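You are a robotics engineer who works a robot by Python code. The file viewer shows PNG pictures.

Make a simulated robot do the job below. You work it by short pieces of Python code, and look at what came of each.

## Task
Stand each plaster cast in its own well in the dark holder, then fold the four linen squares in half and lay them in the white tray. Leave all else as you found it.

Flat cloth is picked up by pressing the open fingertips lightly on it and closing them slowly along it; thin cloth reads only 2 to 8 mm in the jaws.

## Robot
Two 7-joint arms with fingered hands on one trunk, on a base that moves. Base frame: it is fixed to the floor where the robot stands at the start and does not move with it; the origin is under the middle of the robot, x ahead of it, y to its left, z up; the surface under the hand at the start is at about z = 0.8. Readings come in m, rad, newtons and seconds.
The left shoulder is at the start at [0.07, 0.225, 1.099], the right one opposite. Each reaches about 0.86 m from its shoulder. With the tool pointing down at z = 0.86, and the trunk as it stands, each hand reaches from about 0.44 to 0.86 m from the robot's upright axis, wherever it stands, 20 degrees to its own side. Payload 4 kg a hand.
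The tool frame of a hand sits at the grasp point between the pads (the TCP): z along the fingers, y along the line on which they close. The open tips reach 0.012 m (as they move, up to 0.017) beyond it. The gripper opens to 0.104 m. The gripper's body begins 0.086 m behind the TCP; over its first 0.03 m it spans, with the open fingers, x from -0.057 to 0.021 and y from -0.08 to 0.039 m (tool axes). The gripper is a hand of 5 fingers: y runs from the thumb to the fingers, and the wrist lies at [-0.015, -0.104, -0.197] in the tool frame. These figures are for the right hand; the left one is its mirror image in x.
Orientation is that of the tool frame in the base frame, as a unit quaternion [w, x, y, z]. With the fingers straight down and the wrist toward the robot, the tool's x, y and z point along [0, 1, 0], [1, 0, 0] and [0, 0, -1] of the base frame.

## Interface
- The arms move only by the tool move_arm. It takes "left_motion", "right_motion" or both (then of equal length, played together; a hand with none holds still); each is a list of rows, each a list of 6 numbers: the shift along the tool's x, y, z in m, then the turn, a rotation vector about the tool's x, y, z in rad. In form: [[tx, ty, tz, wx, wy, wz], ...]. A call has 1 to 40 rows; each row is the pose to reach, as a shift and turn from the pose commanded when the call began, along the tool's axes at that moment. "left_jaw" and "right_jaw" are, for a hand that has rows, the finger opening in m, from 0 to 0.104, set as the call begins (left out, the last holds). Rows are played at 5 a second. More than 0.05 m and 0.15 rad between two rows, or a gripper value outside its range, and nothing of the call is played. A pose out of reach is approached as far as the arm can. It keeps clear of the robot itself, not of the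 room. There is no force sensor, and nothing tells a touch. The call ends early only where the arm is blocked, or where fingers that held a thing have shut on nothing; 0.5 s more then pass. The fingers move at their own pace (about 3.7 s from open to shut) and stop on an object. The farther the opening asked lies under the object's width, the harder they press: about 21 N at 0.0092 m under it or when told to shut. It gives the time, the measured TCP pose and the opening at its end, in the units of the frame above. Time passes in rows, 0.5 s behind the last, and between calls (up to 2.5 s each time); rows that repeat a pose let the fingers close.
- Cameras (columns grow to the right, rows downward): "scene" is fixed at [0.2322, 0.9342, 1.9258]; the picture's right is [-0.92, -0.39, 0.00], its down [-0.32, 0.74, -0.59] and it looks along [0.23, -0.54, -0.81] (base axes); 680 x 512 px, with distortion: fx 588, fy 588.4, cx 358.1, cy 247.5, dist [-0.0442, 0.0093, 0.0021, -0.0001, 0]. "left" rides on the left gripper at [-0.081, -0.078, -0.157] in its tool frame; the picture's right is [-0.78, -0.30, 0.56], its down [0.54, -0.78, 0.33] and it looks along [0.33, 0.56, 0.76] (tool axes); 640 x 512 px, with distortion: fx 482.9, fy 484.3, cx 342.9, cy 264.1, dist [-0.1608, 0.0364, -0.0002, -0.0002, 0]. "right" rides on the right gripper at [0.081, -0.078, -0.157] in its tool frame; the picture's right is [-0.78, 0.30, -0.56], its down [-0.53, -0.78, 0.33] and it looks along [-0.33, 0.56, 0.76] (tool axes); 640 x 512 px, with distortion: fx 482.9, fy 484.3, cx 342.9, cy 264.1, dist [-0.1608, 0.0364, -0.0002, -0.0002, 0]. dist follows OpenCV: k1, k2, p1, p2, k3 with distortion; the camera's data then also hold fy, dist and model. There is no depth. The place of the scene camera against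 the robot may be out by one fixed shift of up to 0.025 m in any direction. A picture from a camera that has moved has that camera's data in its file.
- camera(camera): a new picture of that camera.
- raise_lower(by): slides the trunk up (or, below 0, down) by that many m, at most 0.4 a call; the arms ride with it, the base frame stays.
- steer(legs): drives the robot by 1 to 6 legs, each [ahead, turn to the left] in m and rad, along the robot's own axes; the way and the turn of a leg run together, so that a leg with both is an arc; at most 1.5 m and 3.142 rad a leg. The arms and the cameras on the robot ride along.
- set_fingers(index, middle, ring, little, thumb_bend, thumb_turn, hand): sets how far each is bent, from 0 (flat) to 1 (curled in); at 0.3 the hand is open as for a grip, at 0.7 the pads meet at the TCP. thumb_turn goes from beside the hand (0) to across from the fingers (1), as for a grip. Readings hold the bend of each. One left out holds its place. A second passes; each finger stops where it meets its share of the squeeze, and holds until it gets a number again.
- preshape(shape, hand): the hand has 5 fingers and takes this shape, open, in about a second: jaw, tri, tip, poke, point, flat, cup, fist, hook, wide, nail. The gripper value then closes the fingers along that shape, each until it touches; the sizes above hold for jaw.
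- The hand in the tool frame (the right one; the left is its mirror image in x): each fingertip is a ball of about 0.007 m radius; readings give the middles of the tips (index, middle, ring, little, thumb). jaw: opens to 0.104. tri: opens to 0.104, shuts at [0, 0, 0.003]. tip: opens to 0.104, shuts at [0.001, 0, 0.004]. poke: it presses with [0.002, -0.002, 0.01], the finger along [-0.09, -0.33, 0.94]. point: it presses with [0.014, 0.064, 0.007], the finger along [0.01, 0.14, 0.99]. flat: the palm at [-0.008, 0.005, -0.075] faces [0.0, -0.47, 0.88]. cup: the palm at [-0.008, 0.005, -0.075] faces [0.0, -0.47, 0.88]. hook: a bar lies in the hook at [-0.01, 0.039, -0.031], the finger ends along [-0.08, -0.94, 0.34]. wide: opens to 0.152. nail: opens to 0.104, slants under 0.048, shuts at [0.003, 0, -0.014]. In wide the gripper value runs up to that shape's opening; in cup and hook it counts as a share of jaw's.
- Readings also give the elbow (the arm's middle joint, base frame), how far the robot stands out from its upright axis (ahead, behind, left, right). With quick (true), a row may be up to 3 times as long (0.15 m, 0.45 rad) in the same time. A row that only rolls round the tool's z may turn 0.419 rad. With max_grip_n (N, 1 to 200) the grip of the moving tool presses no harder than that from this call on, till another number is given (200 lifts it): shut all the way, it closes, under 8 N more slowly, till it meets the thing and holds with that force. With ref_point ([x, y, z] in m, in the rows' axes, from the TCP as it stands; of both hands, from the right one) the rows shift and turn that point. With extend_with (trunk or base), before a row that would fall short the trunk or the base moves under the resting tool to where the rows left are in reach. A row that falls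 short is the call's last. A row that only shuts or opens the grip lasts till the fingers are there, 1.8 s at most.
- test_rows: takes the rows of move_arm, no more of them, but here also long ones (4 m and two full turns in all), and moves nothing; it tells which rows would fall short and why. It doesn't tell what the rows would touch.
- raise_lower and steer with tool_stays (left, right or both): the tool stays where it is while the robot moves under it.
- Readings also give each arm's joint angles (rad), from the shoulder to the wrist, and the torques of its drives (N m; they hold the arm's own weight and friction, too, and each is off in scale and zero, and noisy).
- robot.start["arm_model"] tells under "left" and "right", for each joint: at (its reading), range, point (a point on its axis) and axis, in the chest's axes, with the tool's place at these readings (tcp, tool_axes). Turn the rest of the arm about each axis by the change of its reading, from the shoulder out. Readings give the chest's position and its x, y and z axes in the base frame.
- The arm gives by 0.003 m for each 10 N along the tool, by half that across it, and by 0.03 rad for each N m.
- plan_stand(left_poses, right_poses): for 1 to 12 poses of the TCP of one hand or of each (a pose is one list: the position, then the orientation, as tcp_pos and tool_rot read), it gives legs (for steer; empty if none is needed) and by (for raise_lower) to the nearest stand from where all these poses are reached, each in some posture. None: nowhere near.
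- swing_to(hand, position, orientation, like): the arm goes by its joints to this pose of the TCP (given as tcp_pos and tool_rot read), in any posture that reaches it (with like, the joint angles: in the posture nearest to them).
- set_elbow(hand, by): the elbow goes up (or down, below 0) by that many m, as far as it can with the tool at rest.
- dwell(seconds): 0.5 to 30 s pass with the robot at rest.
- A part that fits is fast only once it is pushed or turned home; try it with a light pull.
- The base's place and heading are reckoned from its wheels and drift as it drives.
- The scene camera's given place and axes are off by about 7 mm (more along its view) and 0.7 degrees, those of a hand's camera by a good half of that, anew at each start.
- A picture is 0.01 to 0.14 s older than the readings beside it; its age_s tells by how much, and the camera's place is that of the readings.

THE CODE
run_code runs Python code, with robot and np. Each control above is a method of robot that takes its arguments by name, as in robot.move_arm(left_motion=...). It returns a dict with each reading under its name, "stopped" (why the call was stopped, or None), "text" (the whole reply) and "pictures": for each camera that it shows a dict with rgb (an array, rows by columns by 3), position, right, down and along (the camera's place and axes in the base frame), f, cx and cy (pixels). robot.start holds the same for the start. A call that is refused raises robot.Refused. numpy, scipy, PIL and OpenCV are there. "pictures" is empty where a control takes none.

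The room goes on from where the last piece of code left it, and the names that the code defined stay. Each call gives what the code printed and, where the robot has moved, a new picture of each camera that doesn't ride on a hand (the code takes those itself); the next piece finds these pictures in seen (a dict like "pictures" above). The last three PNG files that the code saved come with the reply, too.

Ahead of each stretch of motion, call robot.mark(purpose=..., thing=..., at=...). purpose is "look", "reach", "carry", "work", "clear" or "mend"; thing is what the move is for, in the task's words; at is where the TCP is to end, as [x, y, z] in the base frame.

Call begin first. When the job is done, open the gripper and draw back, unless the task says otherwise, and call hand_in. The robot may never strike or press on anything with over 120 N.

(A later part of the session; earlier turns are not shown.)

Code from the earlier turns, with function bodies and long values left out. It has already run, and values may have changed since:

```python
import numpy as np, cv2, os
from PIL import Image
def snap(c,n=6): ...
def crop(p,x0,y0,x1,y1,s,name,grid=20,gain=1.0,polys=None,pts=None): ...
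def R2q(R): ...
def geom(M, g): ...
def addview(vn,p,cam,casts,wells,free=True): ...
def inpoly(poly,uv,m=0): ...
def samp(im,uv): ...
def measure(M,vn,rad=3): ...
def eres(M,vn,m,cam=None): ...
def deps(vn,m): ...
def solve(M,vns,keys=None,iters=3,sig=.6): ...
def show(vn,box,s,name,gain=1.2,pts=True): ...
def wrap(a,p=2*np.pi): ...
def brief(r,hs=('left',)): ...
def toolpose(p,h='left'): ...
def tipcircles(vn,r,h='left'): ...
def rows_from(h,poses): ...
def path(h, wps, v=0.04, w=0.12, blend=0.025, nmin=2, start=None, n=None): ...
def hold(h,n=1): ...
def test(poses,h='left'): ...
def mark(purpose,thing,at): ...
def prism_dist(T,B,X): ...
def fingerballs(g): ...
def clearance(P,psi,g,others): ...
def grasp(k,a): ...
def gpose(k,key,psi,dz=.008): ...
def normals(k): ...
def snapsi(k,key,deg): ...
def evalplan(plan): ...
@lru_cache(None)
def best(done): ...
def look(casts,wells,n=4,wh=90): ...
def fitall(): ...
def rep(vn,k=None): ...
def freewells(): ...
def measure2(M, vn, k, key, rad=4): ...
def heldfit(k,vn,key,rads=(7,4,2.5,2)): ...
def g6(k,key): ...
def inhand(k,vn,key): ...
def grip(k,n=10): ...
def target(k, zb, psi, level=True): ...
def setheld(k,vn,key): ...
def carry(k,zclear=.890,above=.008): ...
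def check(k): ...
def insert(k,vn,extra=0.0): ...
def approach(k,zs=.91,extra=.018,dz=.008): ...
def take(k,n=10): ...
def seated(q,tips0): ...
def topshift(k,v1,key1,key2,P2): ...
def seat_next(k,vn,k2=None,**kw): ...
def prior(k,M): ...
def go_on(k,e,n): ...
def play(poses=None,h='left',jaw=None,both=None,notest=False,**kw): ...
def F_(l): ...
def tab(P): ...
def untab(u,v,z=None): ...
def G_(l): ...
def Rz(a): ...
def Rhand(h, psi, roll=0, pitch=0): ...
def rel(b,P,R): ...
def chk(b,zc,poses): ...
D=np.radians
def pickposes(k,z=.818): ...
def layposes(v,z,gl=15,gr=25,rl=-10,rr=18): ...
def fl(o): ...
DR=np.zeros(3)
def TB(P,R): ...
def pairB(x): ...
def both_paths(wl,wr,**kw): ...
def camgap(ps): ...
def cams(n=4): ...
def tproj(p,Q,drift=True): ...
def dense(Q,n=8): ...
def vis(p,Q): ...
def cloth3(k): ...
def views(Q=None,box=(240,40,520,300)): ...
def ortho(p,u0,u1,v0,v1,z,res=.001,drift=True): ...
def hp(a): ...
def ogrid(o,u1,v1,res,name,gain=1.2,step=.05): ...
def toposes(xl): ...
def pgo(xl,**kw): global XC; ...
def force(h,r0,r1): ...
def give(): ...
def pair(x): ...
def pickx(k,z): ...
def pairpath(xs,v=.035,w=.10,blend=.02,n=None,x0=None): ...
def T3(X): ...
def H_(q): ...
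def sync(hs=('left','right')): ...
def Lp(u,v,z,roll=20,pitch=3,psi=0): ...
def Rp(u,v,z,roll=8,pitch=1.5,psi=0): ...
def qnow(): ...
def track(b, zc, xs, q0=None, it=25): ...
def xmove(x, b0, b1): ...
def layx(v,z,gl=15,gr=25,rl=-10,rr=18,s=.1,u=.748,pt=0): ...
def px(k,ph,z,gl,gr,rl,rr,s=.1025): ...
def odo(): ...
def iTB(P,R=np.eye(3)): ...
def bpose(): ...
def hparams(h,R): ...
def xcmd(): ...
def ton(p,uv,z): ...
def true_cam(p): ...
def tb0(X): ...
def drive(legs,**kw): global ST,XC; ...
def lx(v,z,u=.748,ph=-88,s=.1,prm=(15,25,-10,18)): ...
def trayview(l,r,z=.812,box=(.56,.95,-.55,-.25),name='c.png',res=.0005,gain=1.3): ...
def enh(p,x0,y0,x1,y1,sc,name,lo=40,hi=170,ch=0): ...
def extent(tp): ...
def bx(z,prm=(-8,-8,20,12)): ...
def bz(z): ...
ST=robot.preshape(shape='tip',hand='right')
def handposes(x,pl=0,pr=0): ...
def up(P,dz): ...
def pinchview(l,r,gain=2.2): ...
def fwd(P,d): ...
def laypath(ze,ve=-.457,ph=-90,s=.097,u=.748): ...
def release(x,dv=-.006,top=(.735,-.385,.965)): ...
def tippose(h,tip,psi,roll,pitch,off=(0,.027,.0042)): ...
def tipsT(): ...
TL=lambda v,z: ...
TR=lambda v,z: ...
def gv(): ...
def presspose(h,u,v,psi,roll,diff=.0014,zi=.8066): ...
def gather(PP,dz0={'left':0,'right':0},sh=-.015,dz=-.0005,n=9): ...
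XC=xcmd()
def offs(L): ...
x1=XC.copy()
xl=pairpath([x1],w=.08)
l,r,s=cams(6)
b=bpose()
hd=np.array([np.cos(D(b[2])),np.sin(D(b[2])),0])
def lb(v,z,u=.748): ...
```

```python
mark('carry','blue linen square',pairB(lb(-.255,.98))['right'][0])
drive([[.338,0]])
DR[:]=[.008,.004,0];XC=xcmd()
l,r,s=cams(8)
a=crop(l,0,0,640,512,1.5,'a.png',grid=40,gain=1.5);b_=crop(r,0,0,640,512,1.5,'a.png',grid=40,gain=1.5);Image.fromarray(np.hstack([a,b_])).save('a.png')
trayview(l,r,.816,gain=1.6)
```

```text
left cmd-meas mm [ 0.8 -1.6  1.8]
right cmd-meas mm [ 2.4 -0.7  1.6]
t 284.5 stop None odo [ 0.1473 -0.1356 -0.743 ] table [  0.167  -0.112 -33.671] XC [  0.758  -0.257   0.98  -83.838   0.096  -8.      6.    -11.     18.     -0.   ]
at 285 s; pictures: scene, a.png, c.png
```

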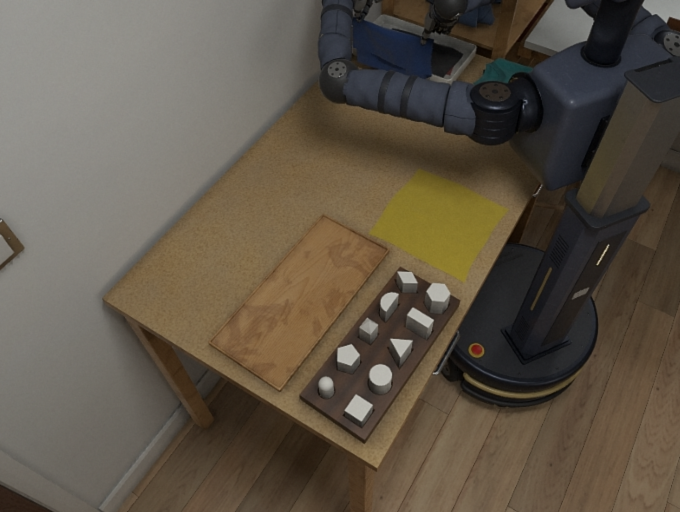

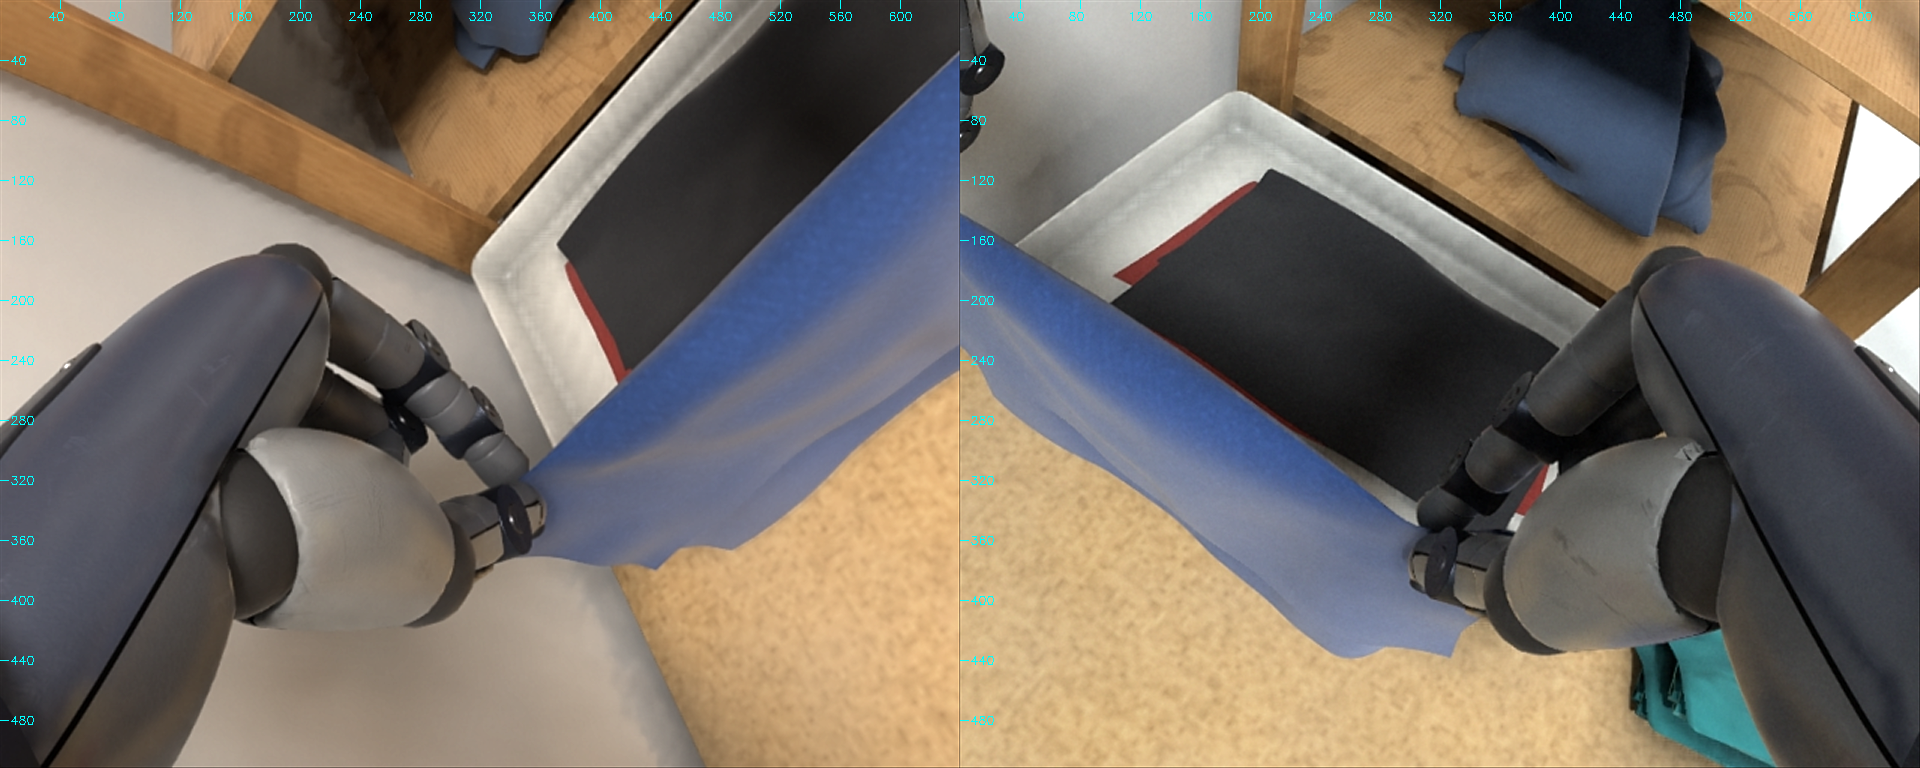

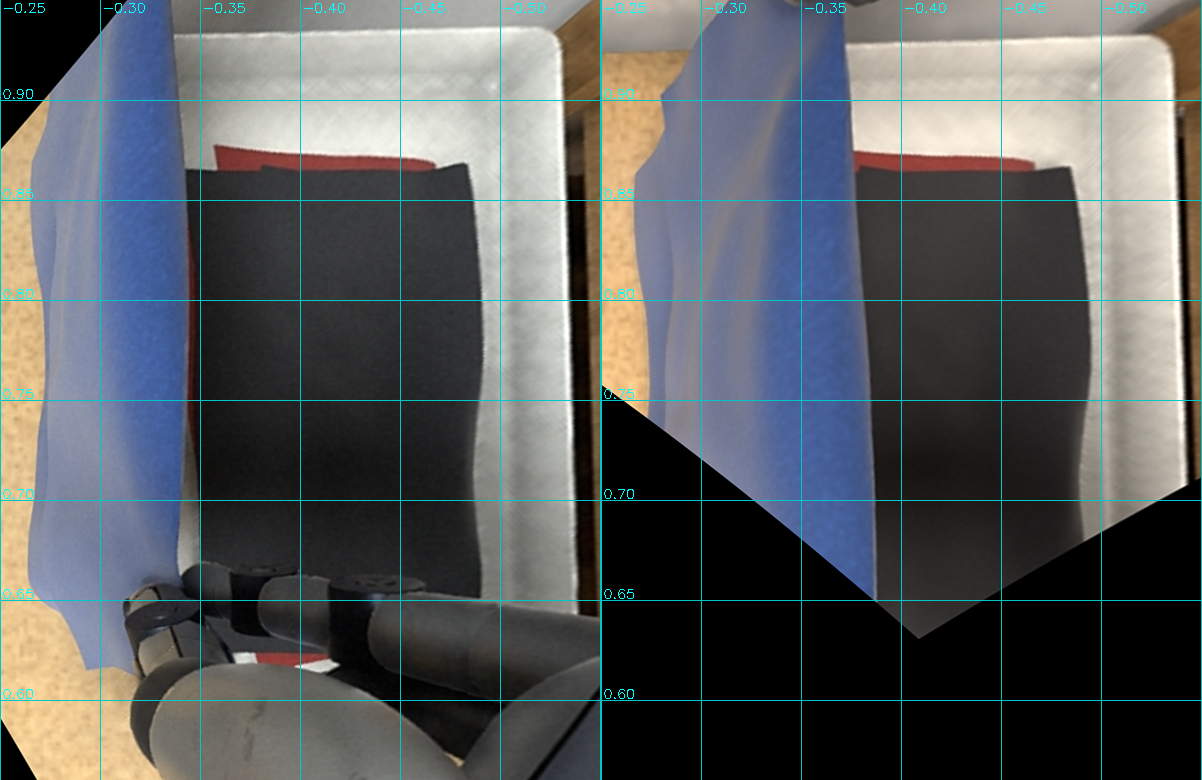

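```python
DR[:]=[.0053,-.0006,0];XC=xcmd();print(XC)
def lb(v,z,u=.747):return np.array([u,v,z,-85,.098,-4,13,-12,18,0.])
xl=pairpath([lb(-.283,.935),lb(-.343,.913),lb(-.42,.884),lb(-.454,.834)],v=.022,blend=.015)
print(len(xl),camgap(toposes(xl)).min())
mark('carry','blue linen square',pairB(xl[-1])['right'][0])
try:pgo(xl)
except RuntimeError as e:print(e)
give();print(tipsT())
l,r,s=cams(6)
a=crop(l,0,0,640,512,1.5,'a.png',grid=40,gain=1.5);b_=crop(r,0,0,640,512,1.5,'a.png',grid=40,gain=1.5);Image.fromarray(np.hstack([a,b_])).save('a.png')
trayview(l,r,.82,gain=1.6)
```

```text
[  0.7524  -0.2567   0.98   -83.8377   0.0965  -8.       6.     -11.      18.      -0.    ]
14 0.036
t 289.1 left [0.7695, -0.5685, 0.8325] psi -97.8 z [ 0.207 -0.028 -0.978] gap 0.0126 q [ 1.36  0.28 -1.3   0.78  1.44 -0.92 -0.62] chest 1.096 STOP: None
    tips [[-0.0009, 0.0177, 0.0024], [0.0082, -0.0021, -0.0579], [-0.0005, 0.004, -0.0005]] tq [22.07, 0.23, 5.65, 4.69, 0.03, 0.9, 0.18]
t 289.1 right [0.574, -0.558, 0.8339] psi -80.6 z [ 0.313  0.046 -0.949] gap 0.0 q [ 1.63  0.29 -1.89  1.67 -2.27  1.38 -0.81] chest 1.096 STOP: None
    tips [[0.002, 0.0036, 0.0041], [-0.008, -0.0028, -0.0564], [-0.0019, -0.009, 0.0039]] tq [16.82, -1.03, 7.02, -1.0, -0.81, 0.16, -0.05]
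left give mm [-1.3406  2.8679 -1.5   ] tip z [0.83   0.8908 0.8329]
right give mm [-1.2944  0.0369 -0.1   ] tip z [0.8307 0.8849 0.8295]
{'left': [array([ 0.8428, -0.4605,  0.83  ]), array([ 0.8423, -0.4468,  0.8329])], 'right': [array([ 0.6523, -0.4651,  0.8307]), array([ 0.6447, -0.4544,  0.8295])]}
at 289 s; pictures: scene, a.png, c.png
```

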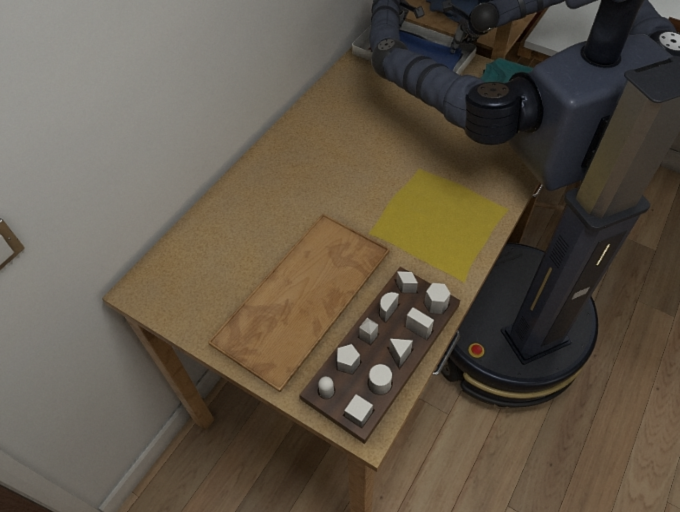

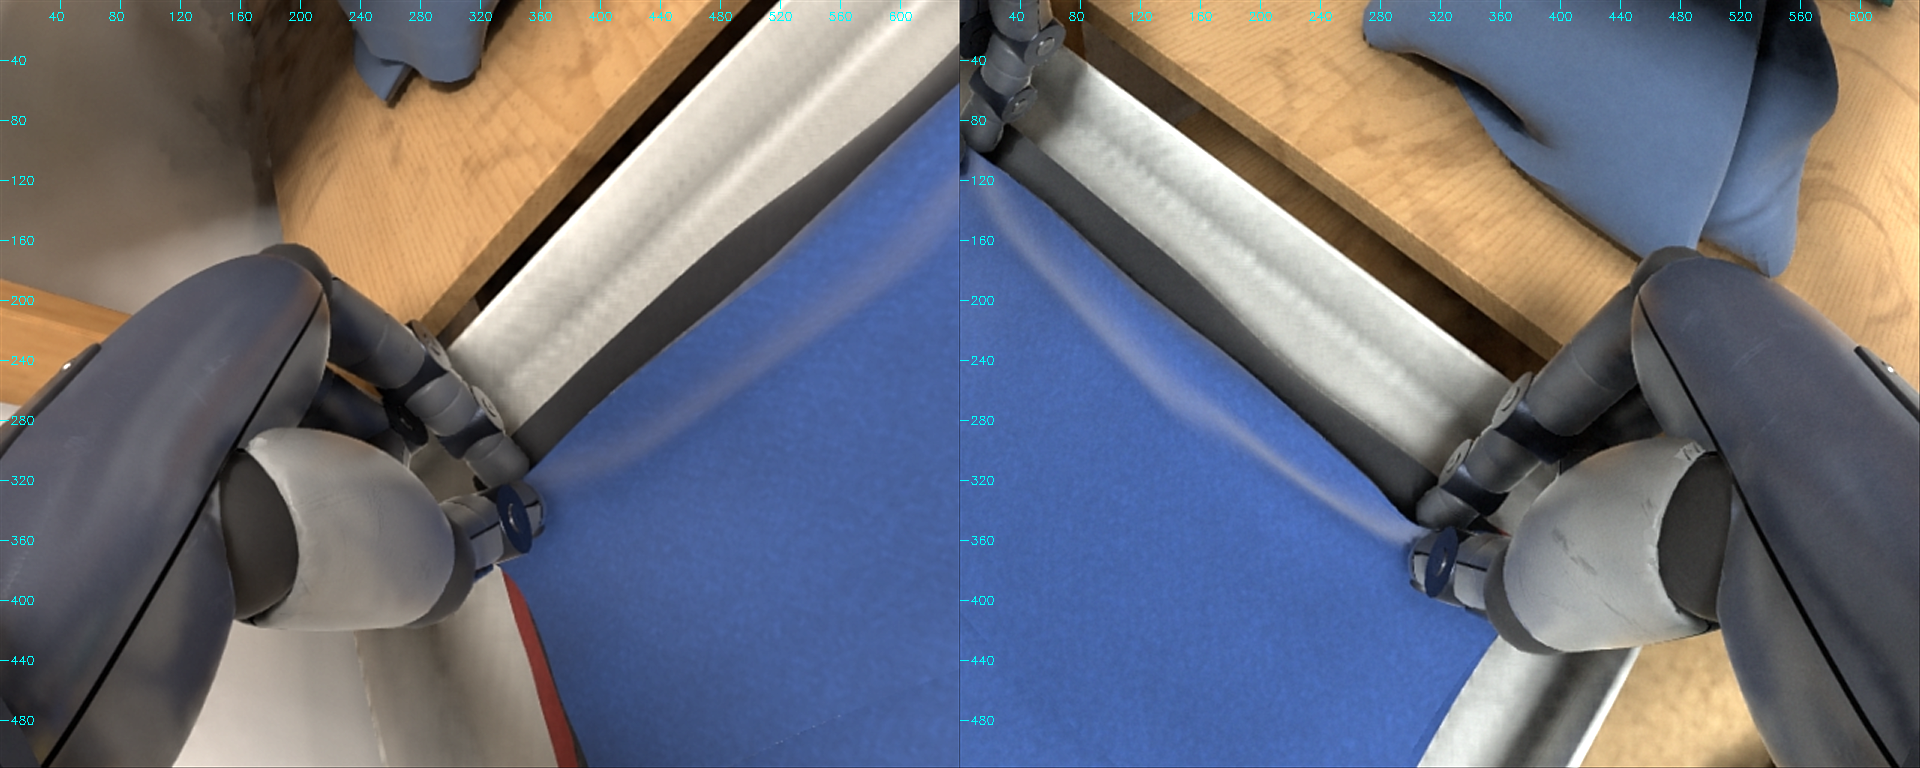

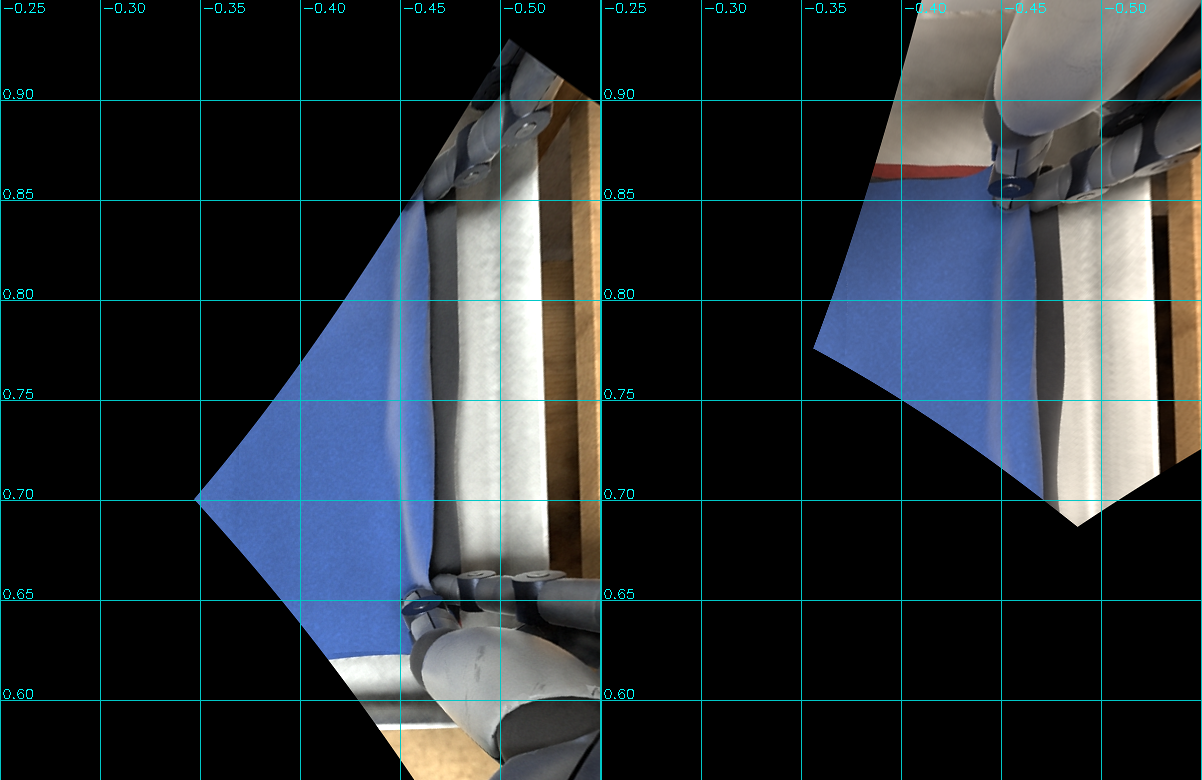

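```python
def arc(b,d,th):
    h0=D(b[2]);ch=d*(np.sinc(D(th)/2/np.pi));a=h0+D(th)/2
    return np.array([b[0]+ch*np.cos(a),b[1]+ch*np.sin(a),b[2]+th])
b=bpose();print(b)
xtop=lb(-.36,.965)
for d in(-.30,-.35,-.40):
  for th in(20,30,40,50):
    bb=arc(b,d,th);row=[]
    for ph,prm in((-90,(0,8,-6,18)),(0,(-4,-6,14,8))):
        xb=np.array([.39,.122,.812,ph,.0975,*prm,0.]);xh=xb.copy();xh[2]=.96
        xs=pairpath([xh],x0=xmove(xtop,b,bb),n=5)+[xb]
        o,q=track(bb,1.097,xs,it=25)
        row.append('phi %d: L %5.2f R %5.2f cam %.3f'%(ph,min(r_['left'][0] for r_ in o[-2:]),min(r_['right'][0] for r_ in o[-2:]),camgap(toposes([xb]))[0]))
    print(d,th,bb.round(2),' | '.join(row))
```

```text
[  0.1613  -0.1114 -33.6708]
-0.3 20 [ -0.11   0.01 -13.67] phi -90: L  0.67 R -1.28 cam 0.035 | phi 0: L  0.21 R  0.41 cam 0.045
-0.3 30 [-0.12 -0.02 -3.67] phi -90: L  0.62 R -0.82 cam 0.035 | phi 0: L  0.37 R  0.53 cam 0.045
-0.3 40 [-0.12 -0.04  6.33] phi -90: L  0.56 R -0.30 cam 0.035 | phi 0: L  0.54 R  0.56 cam 0.045
-0.3 50 [-0.13 -0.07 16.33] phi -90: L  0.49 R  0.05 cam 0.035 | phi 0: L  0.73 R  0.52 cam 0.045
-0.35 20 [ -0.16   0.03 -13.67] phi -90: L  0.64 R -1.07 cam 0.035 | phi 0: L  0.35 R  0.44 cam 0.045
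-0.35 30 [-0.17 -0.   -3.67] phi -90: L  0.58 R -0.58 cam 0.035 | phi 0: L  0.52 R  0.57 cam 0.045
-0.35 40 [-0.17 -0.03  6.33] phi -90: L  0.51 R -0.08 cam 0.035 | phi 0: L  0.71 R  0.60 cam 0.045
-0.35 50 [-0.17 -0.06 16.33] phi -90: L -0.18 R  0.10 cam 0.035 | phi 0: L  0.87 R  0.58 cam 0.045
-0.4 20 [ -0.2    0.05 -13.67] phi -90: L  0.61 R -0.90 cam 0.035 | phi 0: L  0.51 R  0.45 cam 0.045
-0.4 30 [-0.21  0.02 -3.67] phi -90: L  0.54 R -0.40 cam 0.035 | phi 0: L  0.70 R  0.59 cam 0.045
-0.4 40 [-0.22 -0.02  6.33] phi -90: L -0.21 R  0.04 cam 0.035 | phi 0: L  0.86 R  0.63 cam 0.045
-0.4 50 [-0.22 -0.05 16.33] phi -90: L -0.62 R  0.15 cam 0.035 | phi 0: L  0.88 R  0.61 cam 0.045
at 289 s; pictures: none, as the robot has not moved
```

```python
xl=release(XC,dv=-.005,top=(.725,-.365,.965))
mark('clear','blue linen square',pairB(xl[-1])['right'][0])
try:pgo(xl,jaw={'left':.028,'right':.02})
except RuntimeError as e:print(e)
l,r,s=cams(8)
a=crop(l,0,0,640,512,1.5,'a.png',grid=40,gain=1.5);b_=crop(r,0,0,640,512,1.5,'a.png',grid=40,gain=1.5);Image.fromarray(np.hstack([a,b_])).save('a.png')
trayview(l,r,.82,gain=1.6)
```

```text
t 292.0 left [0.7618, -0.4773, 0.9637] psi -97.8 z [ 0.204 -0.028 -0.979] gap 0.0286 q [ 1.51  0.61 -1.25  1.28  1.48 -1.15 -0.4 ] chest 1.0969 STOP: None
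    tips [[0.0, 0.0211, 0.0039], [0.0075, -0.0029, -0.0467], [-0.0002, -0.0224, 0.0028]] tq [20.84, -0.65, 8.48, 3.15, 0.03, 0.73, 0.11]
t 292.0 right [0.5644, -0.4663, 0.9641] psi -80.6 z [ 0.313  0.046 -0.949] gap 0.0196 q [ 1.84  0.18 -1.7   1.8  -2.01  1.66 -0.76] chest 1.0969 STOP: None
    tips [[-0.0001, 0.0168, 0.004], [-0.0093, -0.0037, -0.0475], [0.0003, -0.0179, 0.0031]] tq [16.21, 1.13, 7.07, -2.34, -0.7, 0.2, -0.04]
at 292 s; pictures: scene, a.png, c.png
```

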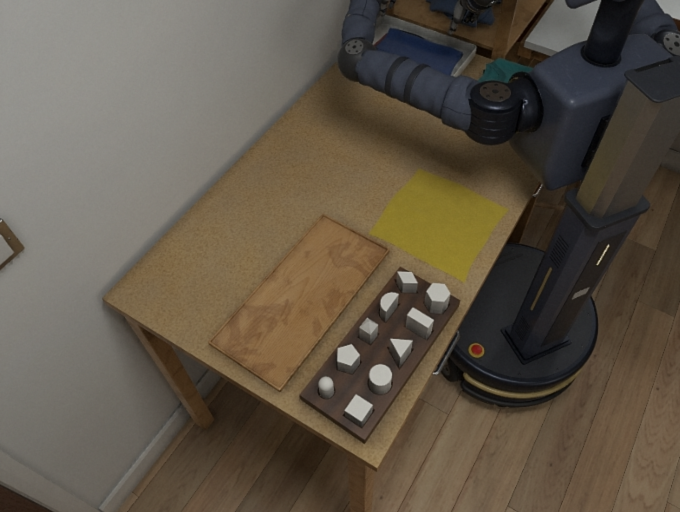

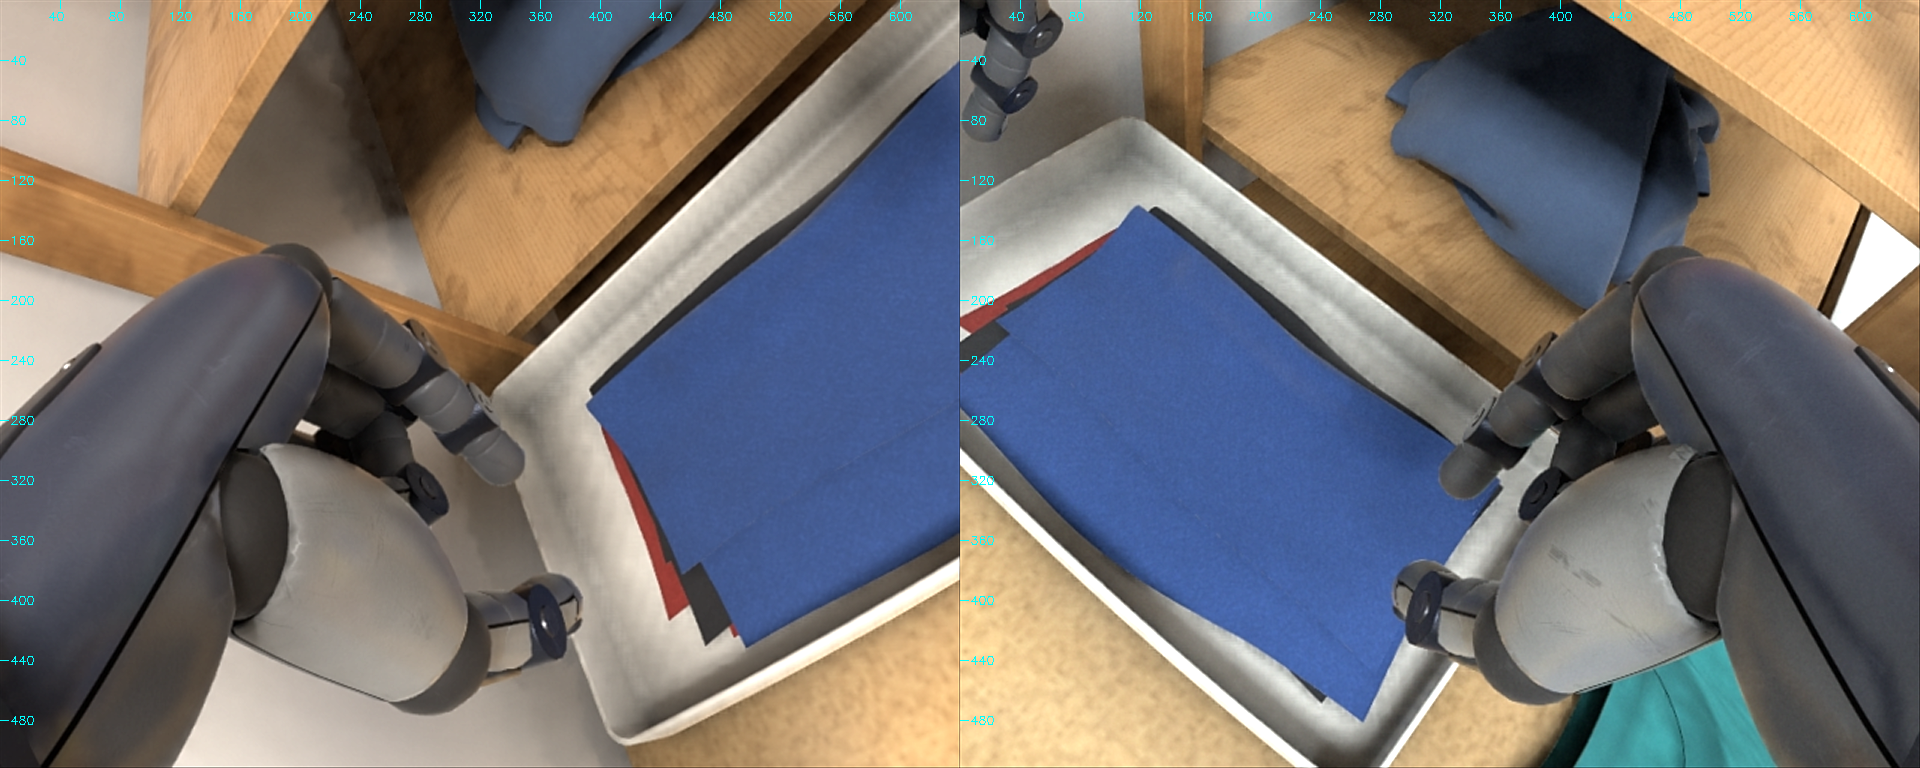

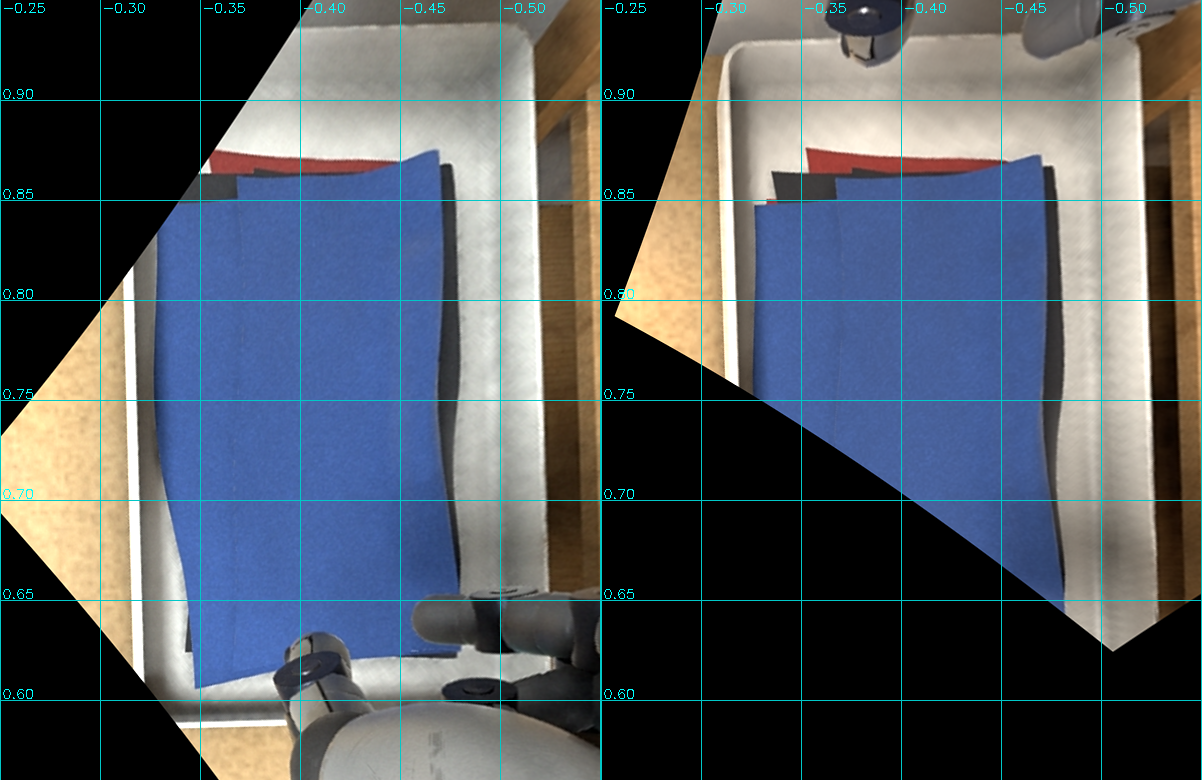

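```python
TRl,TRr,TRDR=l,r,DR.copy()
b=bpose();dA,thA=-.33,30.;bb=arc(b,dA,thA);print(bb)
xy=np.array([.388,.117,.965,0,.098,-4,-4,10,12,0.])
xr=xmove(xy,bb,b);print(xr)
xl=pairpath([xr],v=.04,w=.13);tp=toposes(xl);print(len(xl),camgap(tp),extent(tp))
mark('reach','yellow linen square',pairB(xy)['right'][0])
pgo(xl,jaw=.052)
drive([[dA,D(thA)]])
l,r,s=cams(8)
a=crop(l,0,0,640,512,1.5,'a.png',grid=40,gain=1.2);b_=crop(r,0,0,640,512,1.5,'a.png',grid=40,gain=1.2);Image.fromarray(np.hstack([a,b_])).save('a.png')
trayview(l,r,.805,(.22,.57,-.05,.35),res=.0005,gain=1.2)
```

```text
[-0.1478 -0.007  -3.6708]
[  0.6873  -0.2719   0.965  -30.       0.098   -4.      -4.      10.      12.       0.    ]
10 [0.039 0.038 0.037 0.038 0.038 0.04  0.042 0.044 0.047 0.048] {'left': (array([ 0.622, -0.42 ,  0.955]), array([ 0.871, -0.053,  1.173])), 'right': (array([ 0.474, -0.454,  0.955]), array([ 0.7  , -0.253,  1.148]))}
t 294.3 left [0.7025, -0.2967, 0.9646] psi -42.7 z [-0.118 -0.128 -0.985] gap 0.0512 q [ 1.45  1.2  -1.23  2.08  1.25 -1.26  0.95] chest 1.0954 STOP: None
    tips [[0.0004, 0.0331, 0.0036], [0.0075, -0.0029, -0.0467], [-0.0001, -0.0347, 0.0032]] tq [11.75, 0.97, 8.02, 1.74, -0.49, 0.7, 0.12]
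t 294.3 right [0.5781, -0.4509, 0.9644] psi -42.6 z [ 0.145  0.149 -0.978] gap 0.0512 q [ 1.83  0.3  -1.68  1.81 -2.    1.28 -1.45] chest 1.0954 STOP: None
    tips [[-0.0004, 0.0334, 0.0051], [-0.0093, -0.0037, -0.0475], [0.0, -0.0335, 0.0028]] tq [16.02, 0.35, 7.31, -2.31, -0.77, -0.17, -0.01]
left cmd-meas mm [ 2.4 -1.7  0.3]
right cmd-meas mm [2.9 0.2 0.2]
t 296.9 stop None odo [-0.15    0.0192 -0.232 ] table [-0.156 -0.004 -4.393] XC [ 0.38   0.114  0.965 -0.782  0.098 -4.    -4.    10.    12.     0.   ]
at 297 s; pictures: scene, a.png, c.png
```

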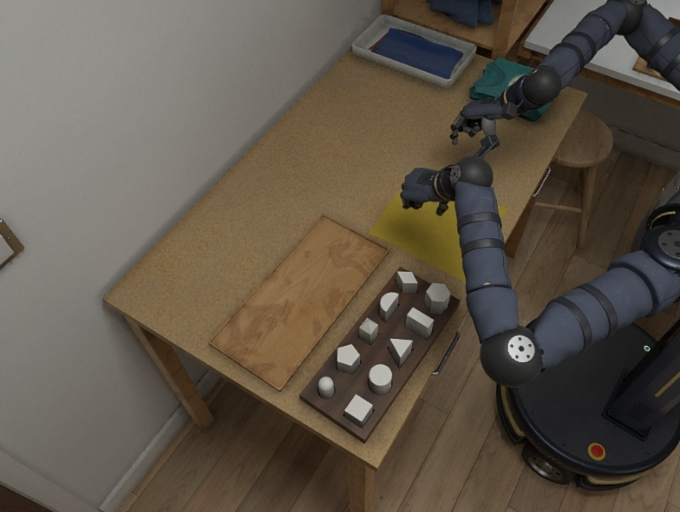

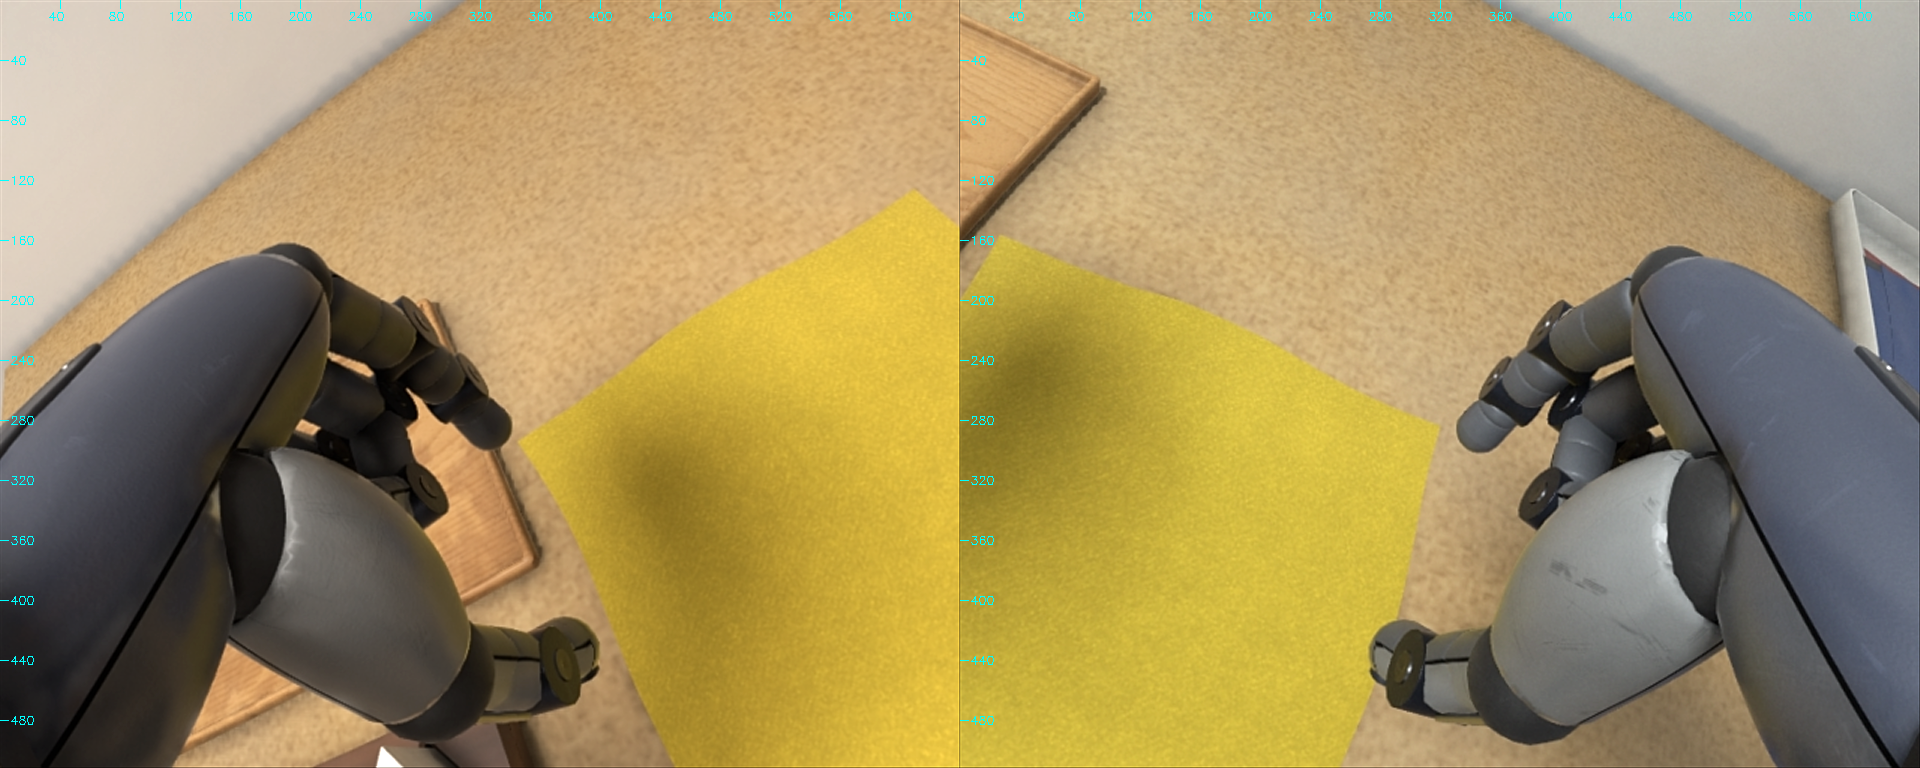

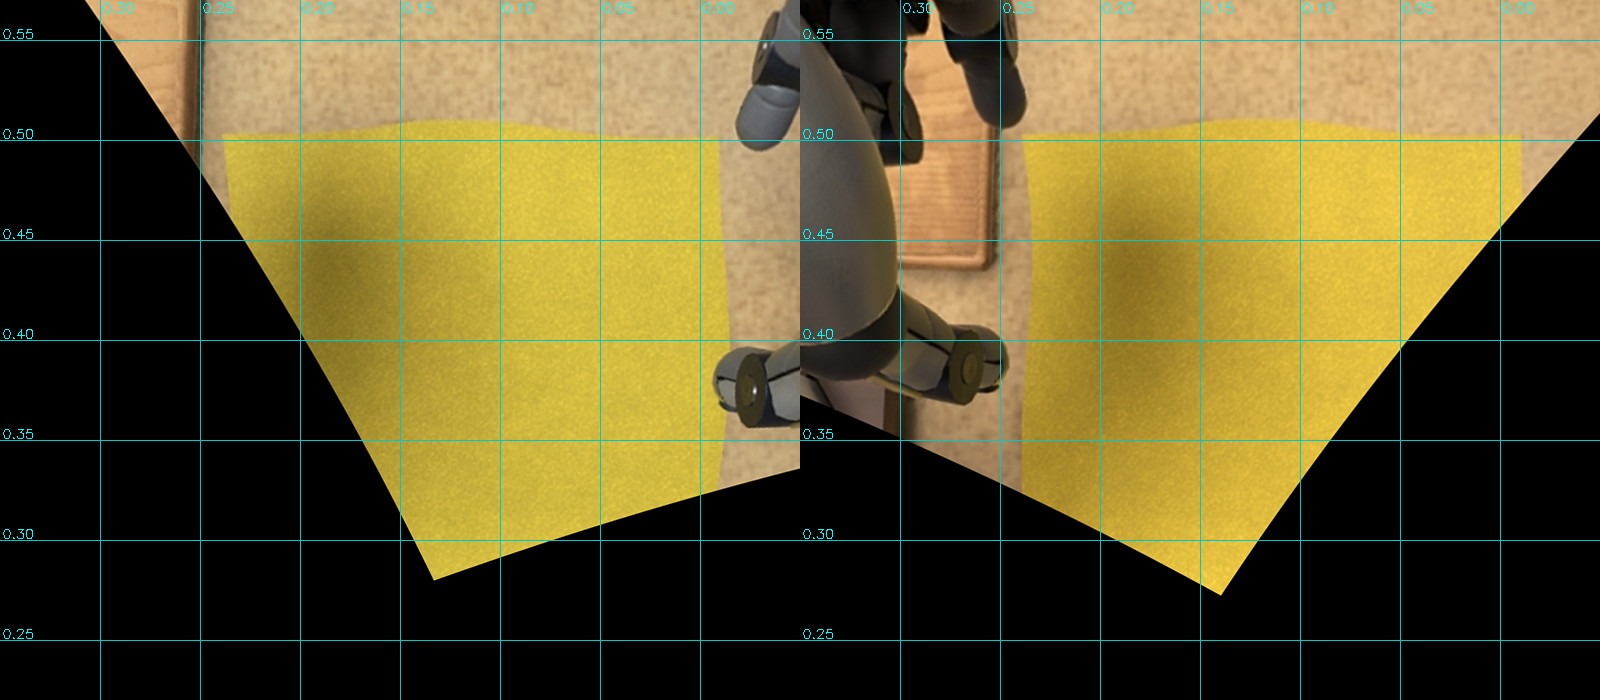

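```python
PP={'left':presspose('left',.3795,.210,-3,10,diff=.0022,zi=.8068),'right':presspose('right',.3795,.012,-3,12,diff=.0026,zi=.8068)}
bp=both_paths([up(PP['left'],.03),up(PP['left'],.005)],[up(PP['right'],.03),up(PP['right'],.005)],v=.03,blend=.012)
for h in bp:bp[h]+=[up(PP[h],.001),PP[h]]
print(camgap(bp).min(),len(bp['left']))
mark('reach','yellow linen square',PP['right'][0])
play(both=bp);give();T=tipsT();print(T);XC=xcmd()
ok=all(.8068<T[h][0][2]<.8083 and .0015<T[h][1][2]-T[h][0][2]<.0032 for h in T)
print('ok',ok)
```

```text
left pitch -1.5 z 0.8123
right pitch -0.25 z 0.8122
0.048 9
t 299.1 left [0.4108, 0.15, 0.8124] psi -12.1 z [-0.061 -0.162 -0.985] gap 0.0512 q [ 1.17  1.19 -1.39  2.05  0.9  -0.98  1.1 ] chest 1.0951 STOP: None
    tips [[0.0004, 0.0331, 0.0036], [0.0075, -0.0029, -0.0467], [-0.0001, -0.0347, 0.0032]] tq [10.61, 2.94, 7.19, 3.51, -0.52, 0.47, 0.08]
t 299.1 right [0.3808, -0.0477, 0.8122] psi -11.9 z [ 0.048  0.2   -0.979] gap 0.0513 q [ 1.58  0.28 -1.87  1.78 -2.34  1.13 -1.32] chest 1.0951 STOP: None
    tips [[-0.0004, 0.0334, 0.0051], [-0.0093, -0.0037, -0.0475], [0.0, -0.0335, 0.0028]] tq [16.19, -0.78, 7.43, -0.56, -0.66, -0.12, -0.07]
left give mm [-1.92    1.841   0.1332] tip z [0.8079 0.8572 0.8102]
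right give mm [-1.2873 -0.2429 -0.0142] tip z [0.8073 0.8568 0.8093]
{'left': [array([0.4102, 0.2095, 0.8079]), array([0.3426, 0.2128, 0.8102])], 'right': [array([0.4117, 0.0105, 0.8073]), array([0.3449, 0.0139, 0.8093])]}
ok True
at 299 s; pictures: scene
```

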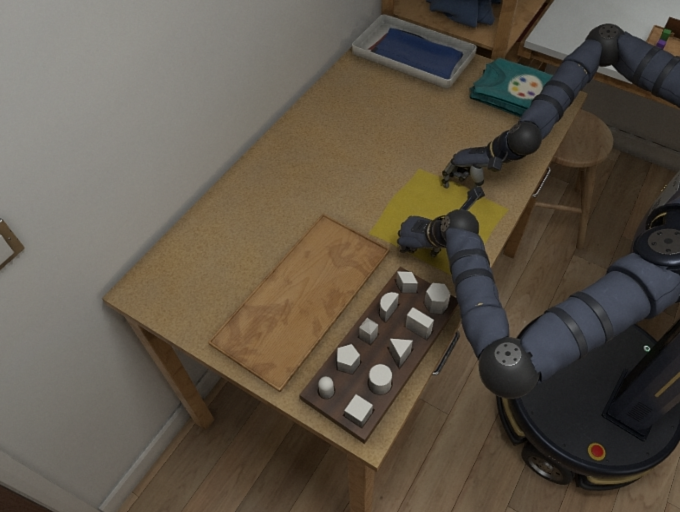

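```python
PP={'left':up(fwd(PP['left'],.001),-.0003),'right':up(PP['right'],-.0009)}
mark('work','yellow linen square',fwd(PP['right'],-.007)[0])
play(both={h:[PP[h]] for h in PP});give()
n=9
try:
    play(both={h:[up(fwd(PP[h],-.007*min(1,i/n)),-.0005*min(1,i/n)) for i in range(1,n+1)]+[up(fwd(PP[h],-.007),-.0005)] for h in PP},jaw=0,max_grip_n=10)
except RuntimeError as e:print(e)
give();print({h:ST[h+'_bend'] for h in PP},tipsT())
snap('left',2)
l,r,s=cams(6)
pinchview(l,r,1.2)
trayview(l,r,.805,(.22,.57,-.05,.35),res=.0005,gain=1.2)
o=ortho(s,.22,.57,-.05,.35,.805,res=.0005,drift=False);ogrid(o,.57,.35,.0005,'b.png',gain=1.3)
```

```text
t 299.8 left [0.4117, 0.1498, 0.8123] psi -12.1 z [-0.06  -0.164 -0.985] gap 0.0515 q [ 1.17  1.19 -1.39  2.05  0.9  -0.98  1.1 ] chest 1.0951 STOP: None
    tips [[-0.0002, 0.0319, 0.0035], [0.0075, -0.0029, -0.0467], [-0.0001, -0.0347, 0.0032]] tq [10.28, 3.24, 6.89, 3.64, -0.49, 0.34, 0.16]
t 299.8 right [0.3807, -0.0477, 0.812] psi -11.9 z [ 0.046  0.202 -0.978] gap 0.0519 q [ 1.57  0.28 -1.87  1.78 -2.34  1.13 -1.32] chest 1.0951 STOP: None
    tips [[-0.0004, 0.0334, 0.0051], [-0.0093, -0.0037, -0.0475], [0.0, -0.0335, 0.0028]] tq [15.71, -0.43, 6.77, -0.98, -0.43, -0.11, -0.15]
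left give mm [-1.9975  1.8517  0.3332] tip z [0.8081 0.8571 0.81  ]
right give mm [-1.3873 -0.2429  0.6858] tip z [0.8071 0.8565 0.8091]
t 306.7 left [0.4052, 0.1513, 0.8118] psi -12.1 z [-0.06  -0.164 -0.985] gap 0.0031 q [ 1.16  1.2  -1.39  2.07  0.89 -0.98  1.11] chest 1.0951 STOP: None
    tips [[-0.0006, 0.0111, 0.004], [0.0084, -0.002, -0.0578], [0.0007, -0.0038, 0.0019]] tq [9.66, 3.43, 6.29, 3.93, -0.21, 0.11, 0.08]
t 306.7 right [0.3762, -0.0466, 0.8128] psi -11.9 z [ 0.048  0.203 -0.978] gap 0.0 q [ 1.57  0.28 -1.86  1.8  -2.35  1.14 -1.31] chest 1.0951 STOP: None
    tips [[0.0017, 0.0026, 0.0038], [-0.0085, -0.0026, -0.0574], [0.0, -0.007, 0.0037]] tq [13.74, -0.9, 4.33, 0.13, 0.2, 0.22, -0.25]
left give mm [-1.6546  1.8771  0.3332] tip z [0.8077 0.8673 0.8099]
right give mm [ 0.9636 -0.5801  1.9858] tip z [0.8095 0.8672 0.8091]
{'left': [0.67, 1.0, 1.0, 1.0, 0.7, 1.0], 'right': [0.7, 1.0, 1.0, 1.0, 0.7, 1.0]} {'left': [array([0.3825, 0.21  , 0.8077]), array([0.3678, 0.2125, 0.8099])], 'right': [array([0.3763, 0.0143, 0.8095]), array([0.3666, 0.0131, 0.8091])]}
at 315 s; pictures: scene, a.png, c.png, b.png
```

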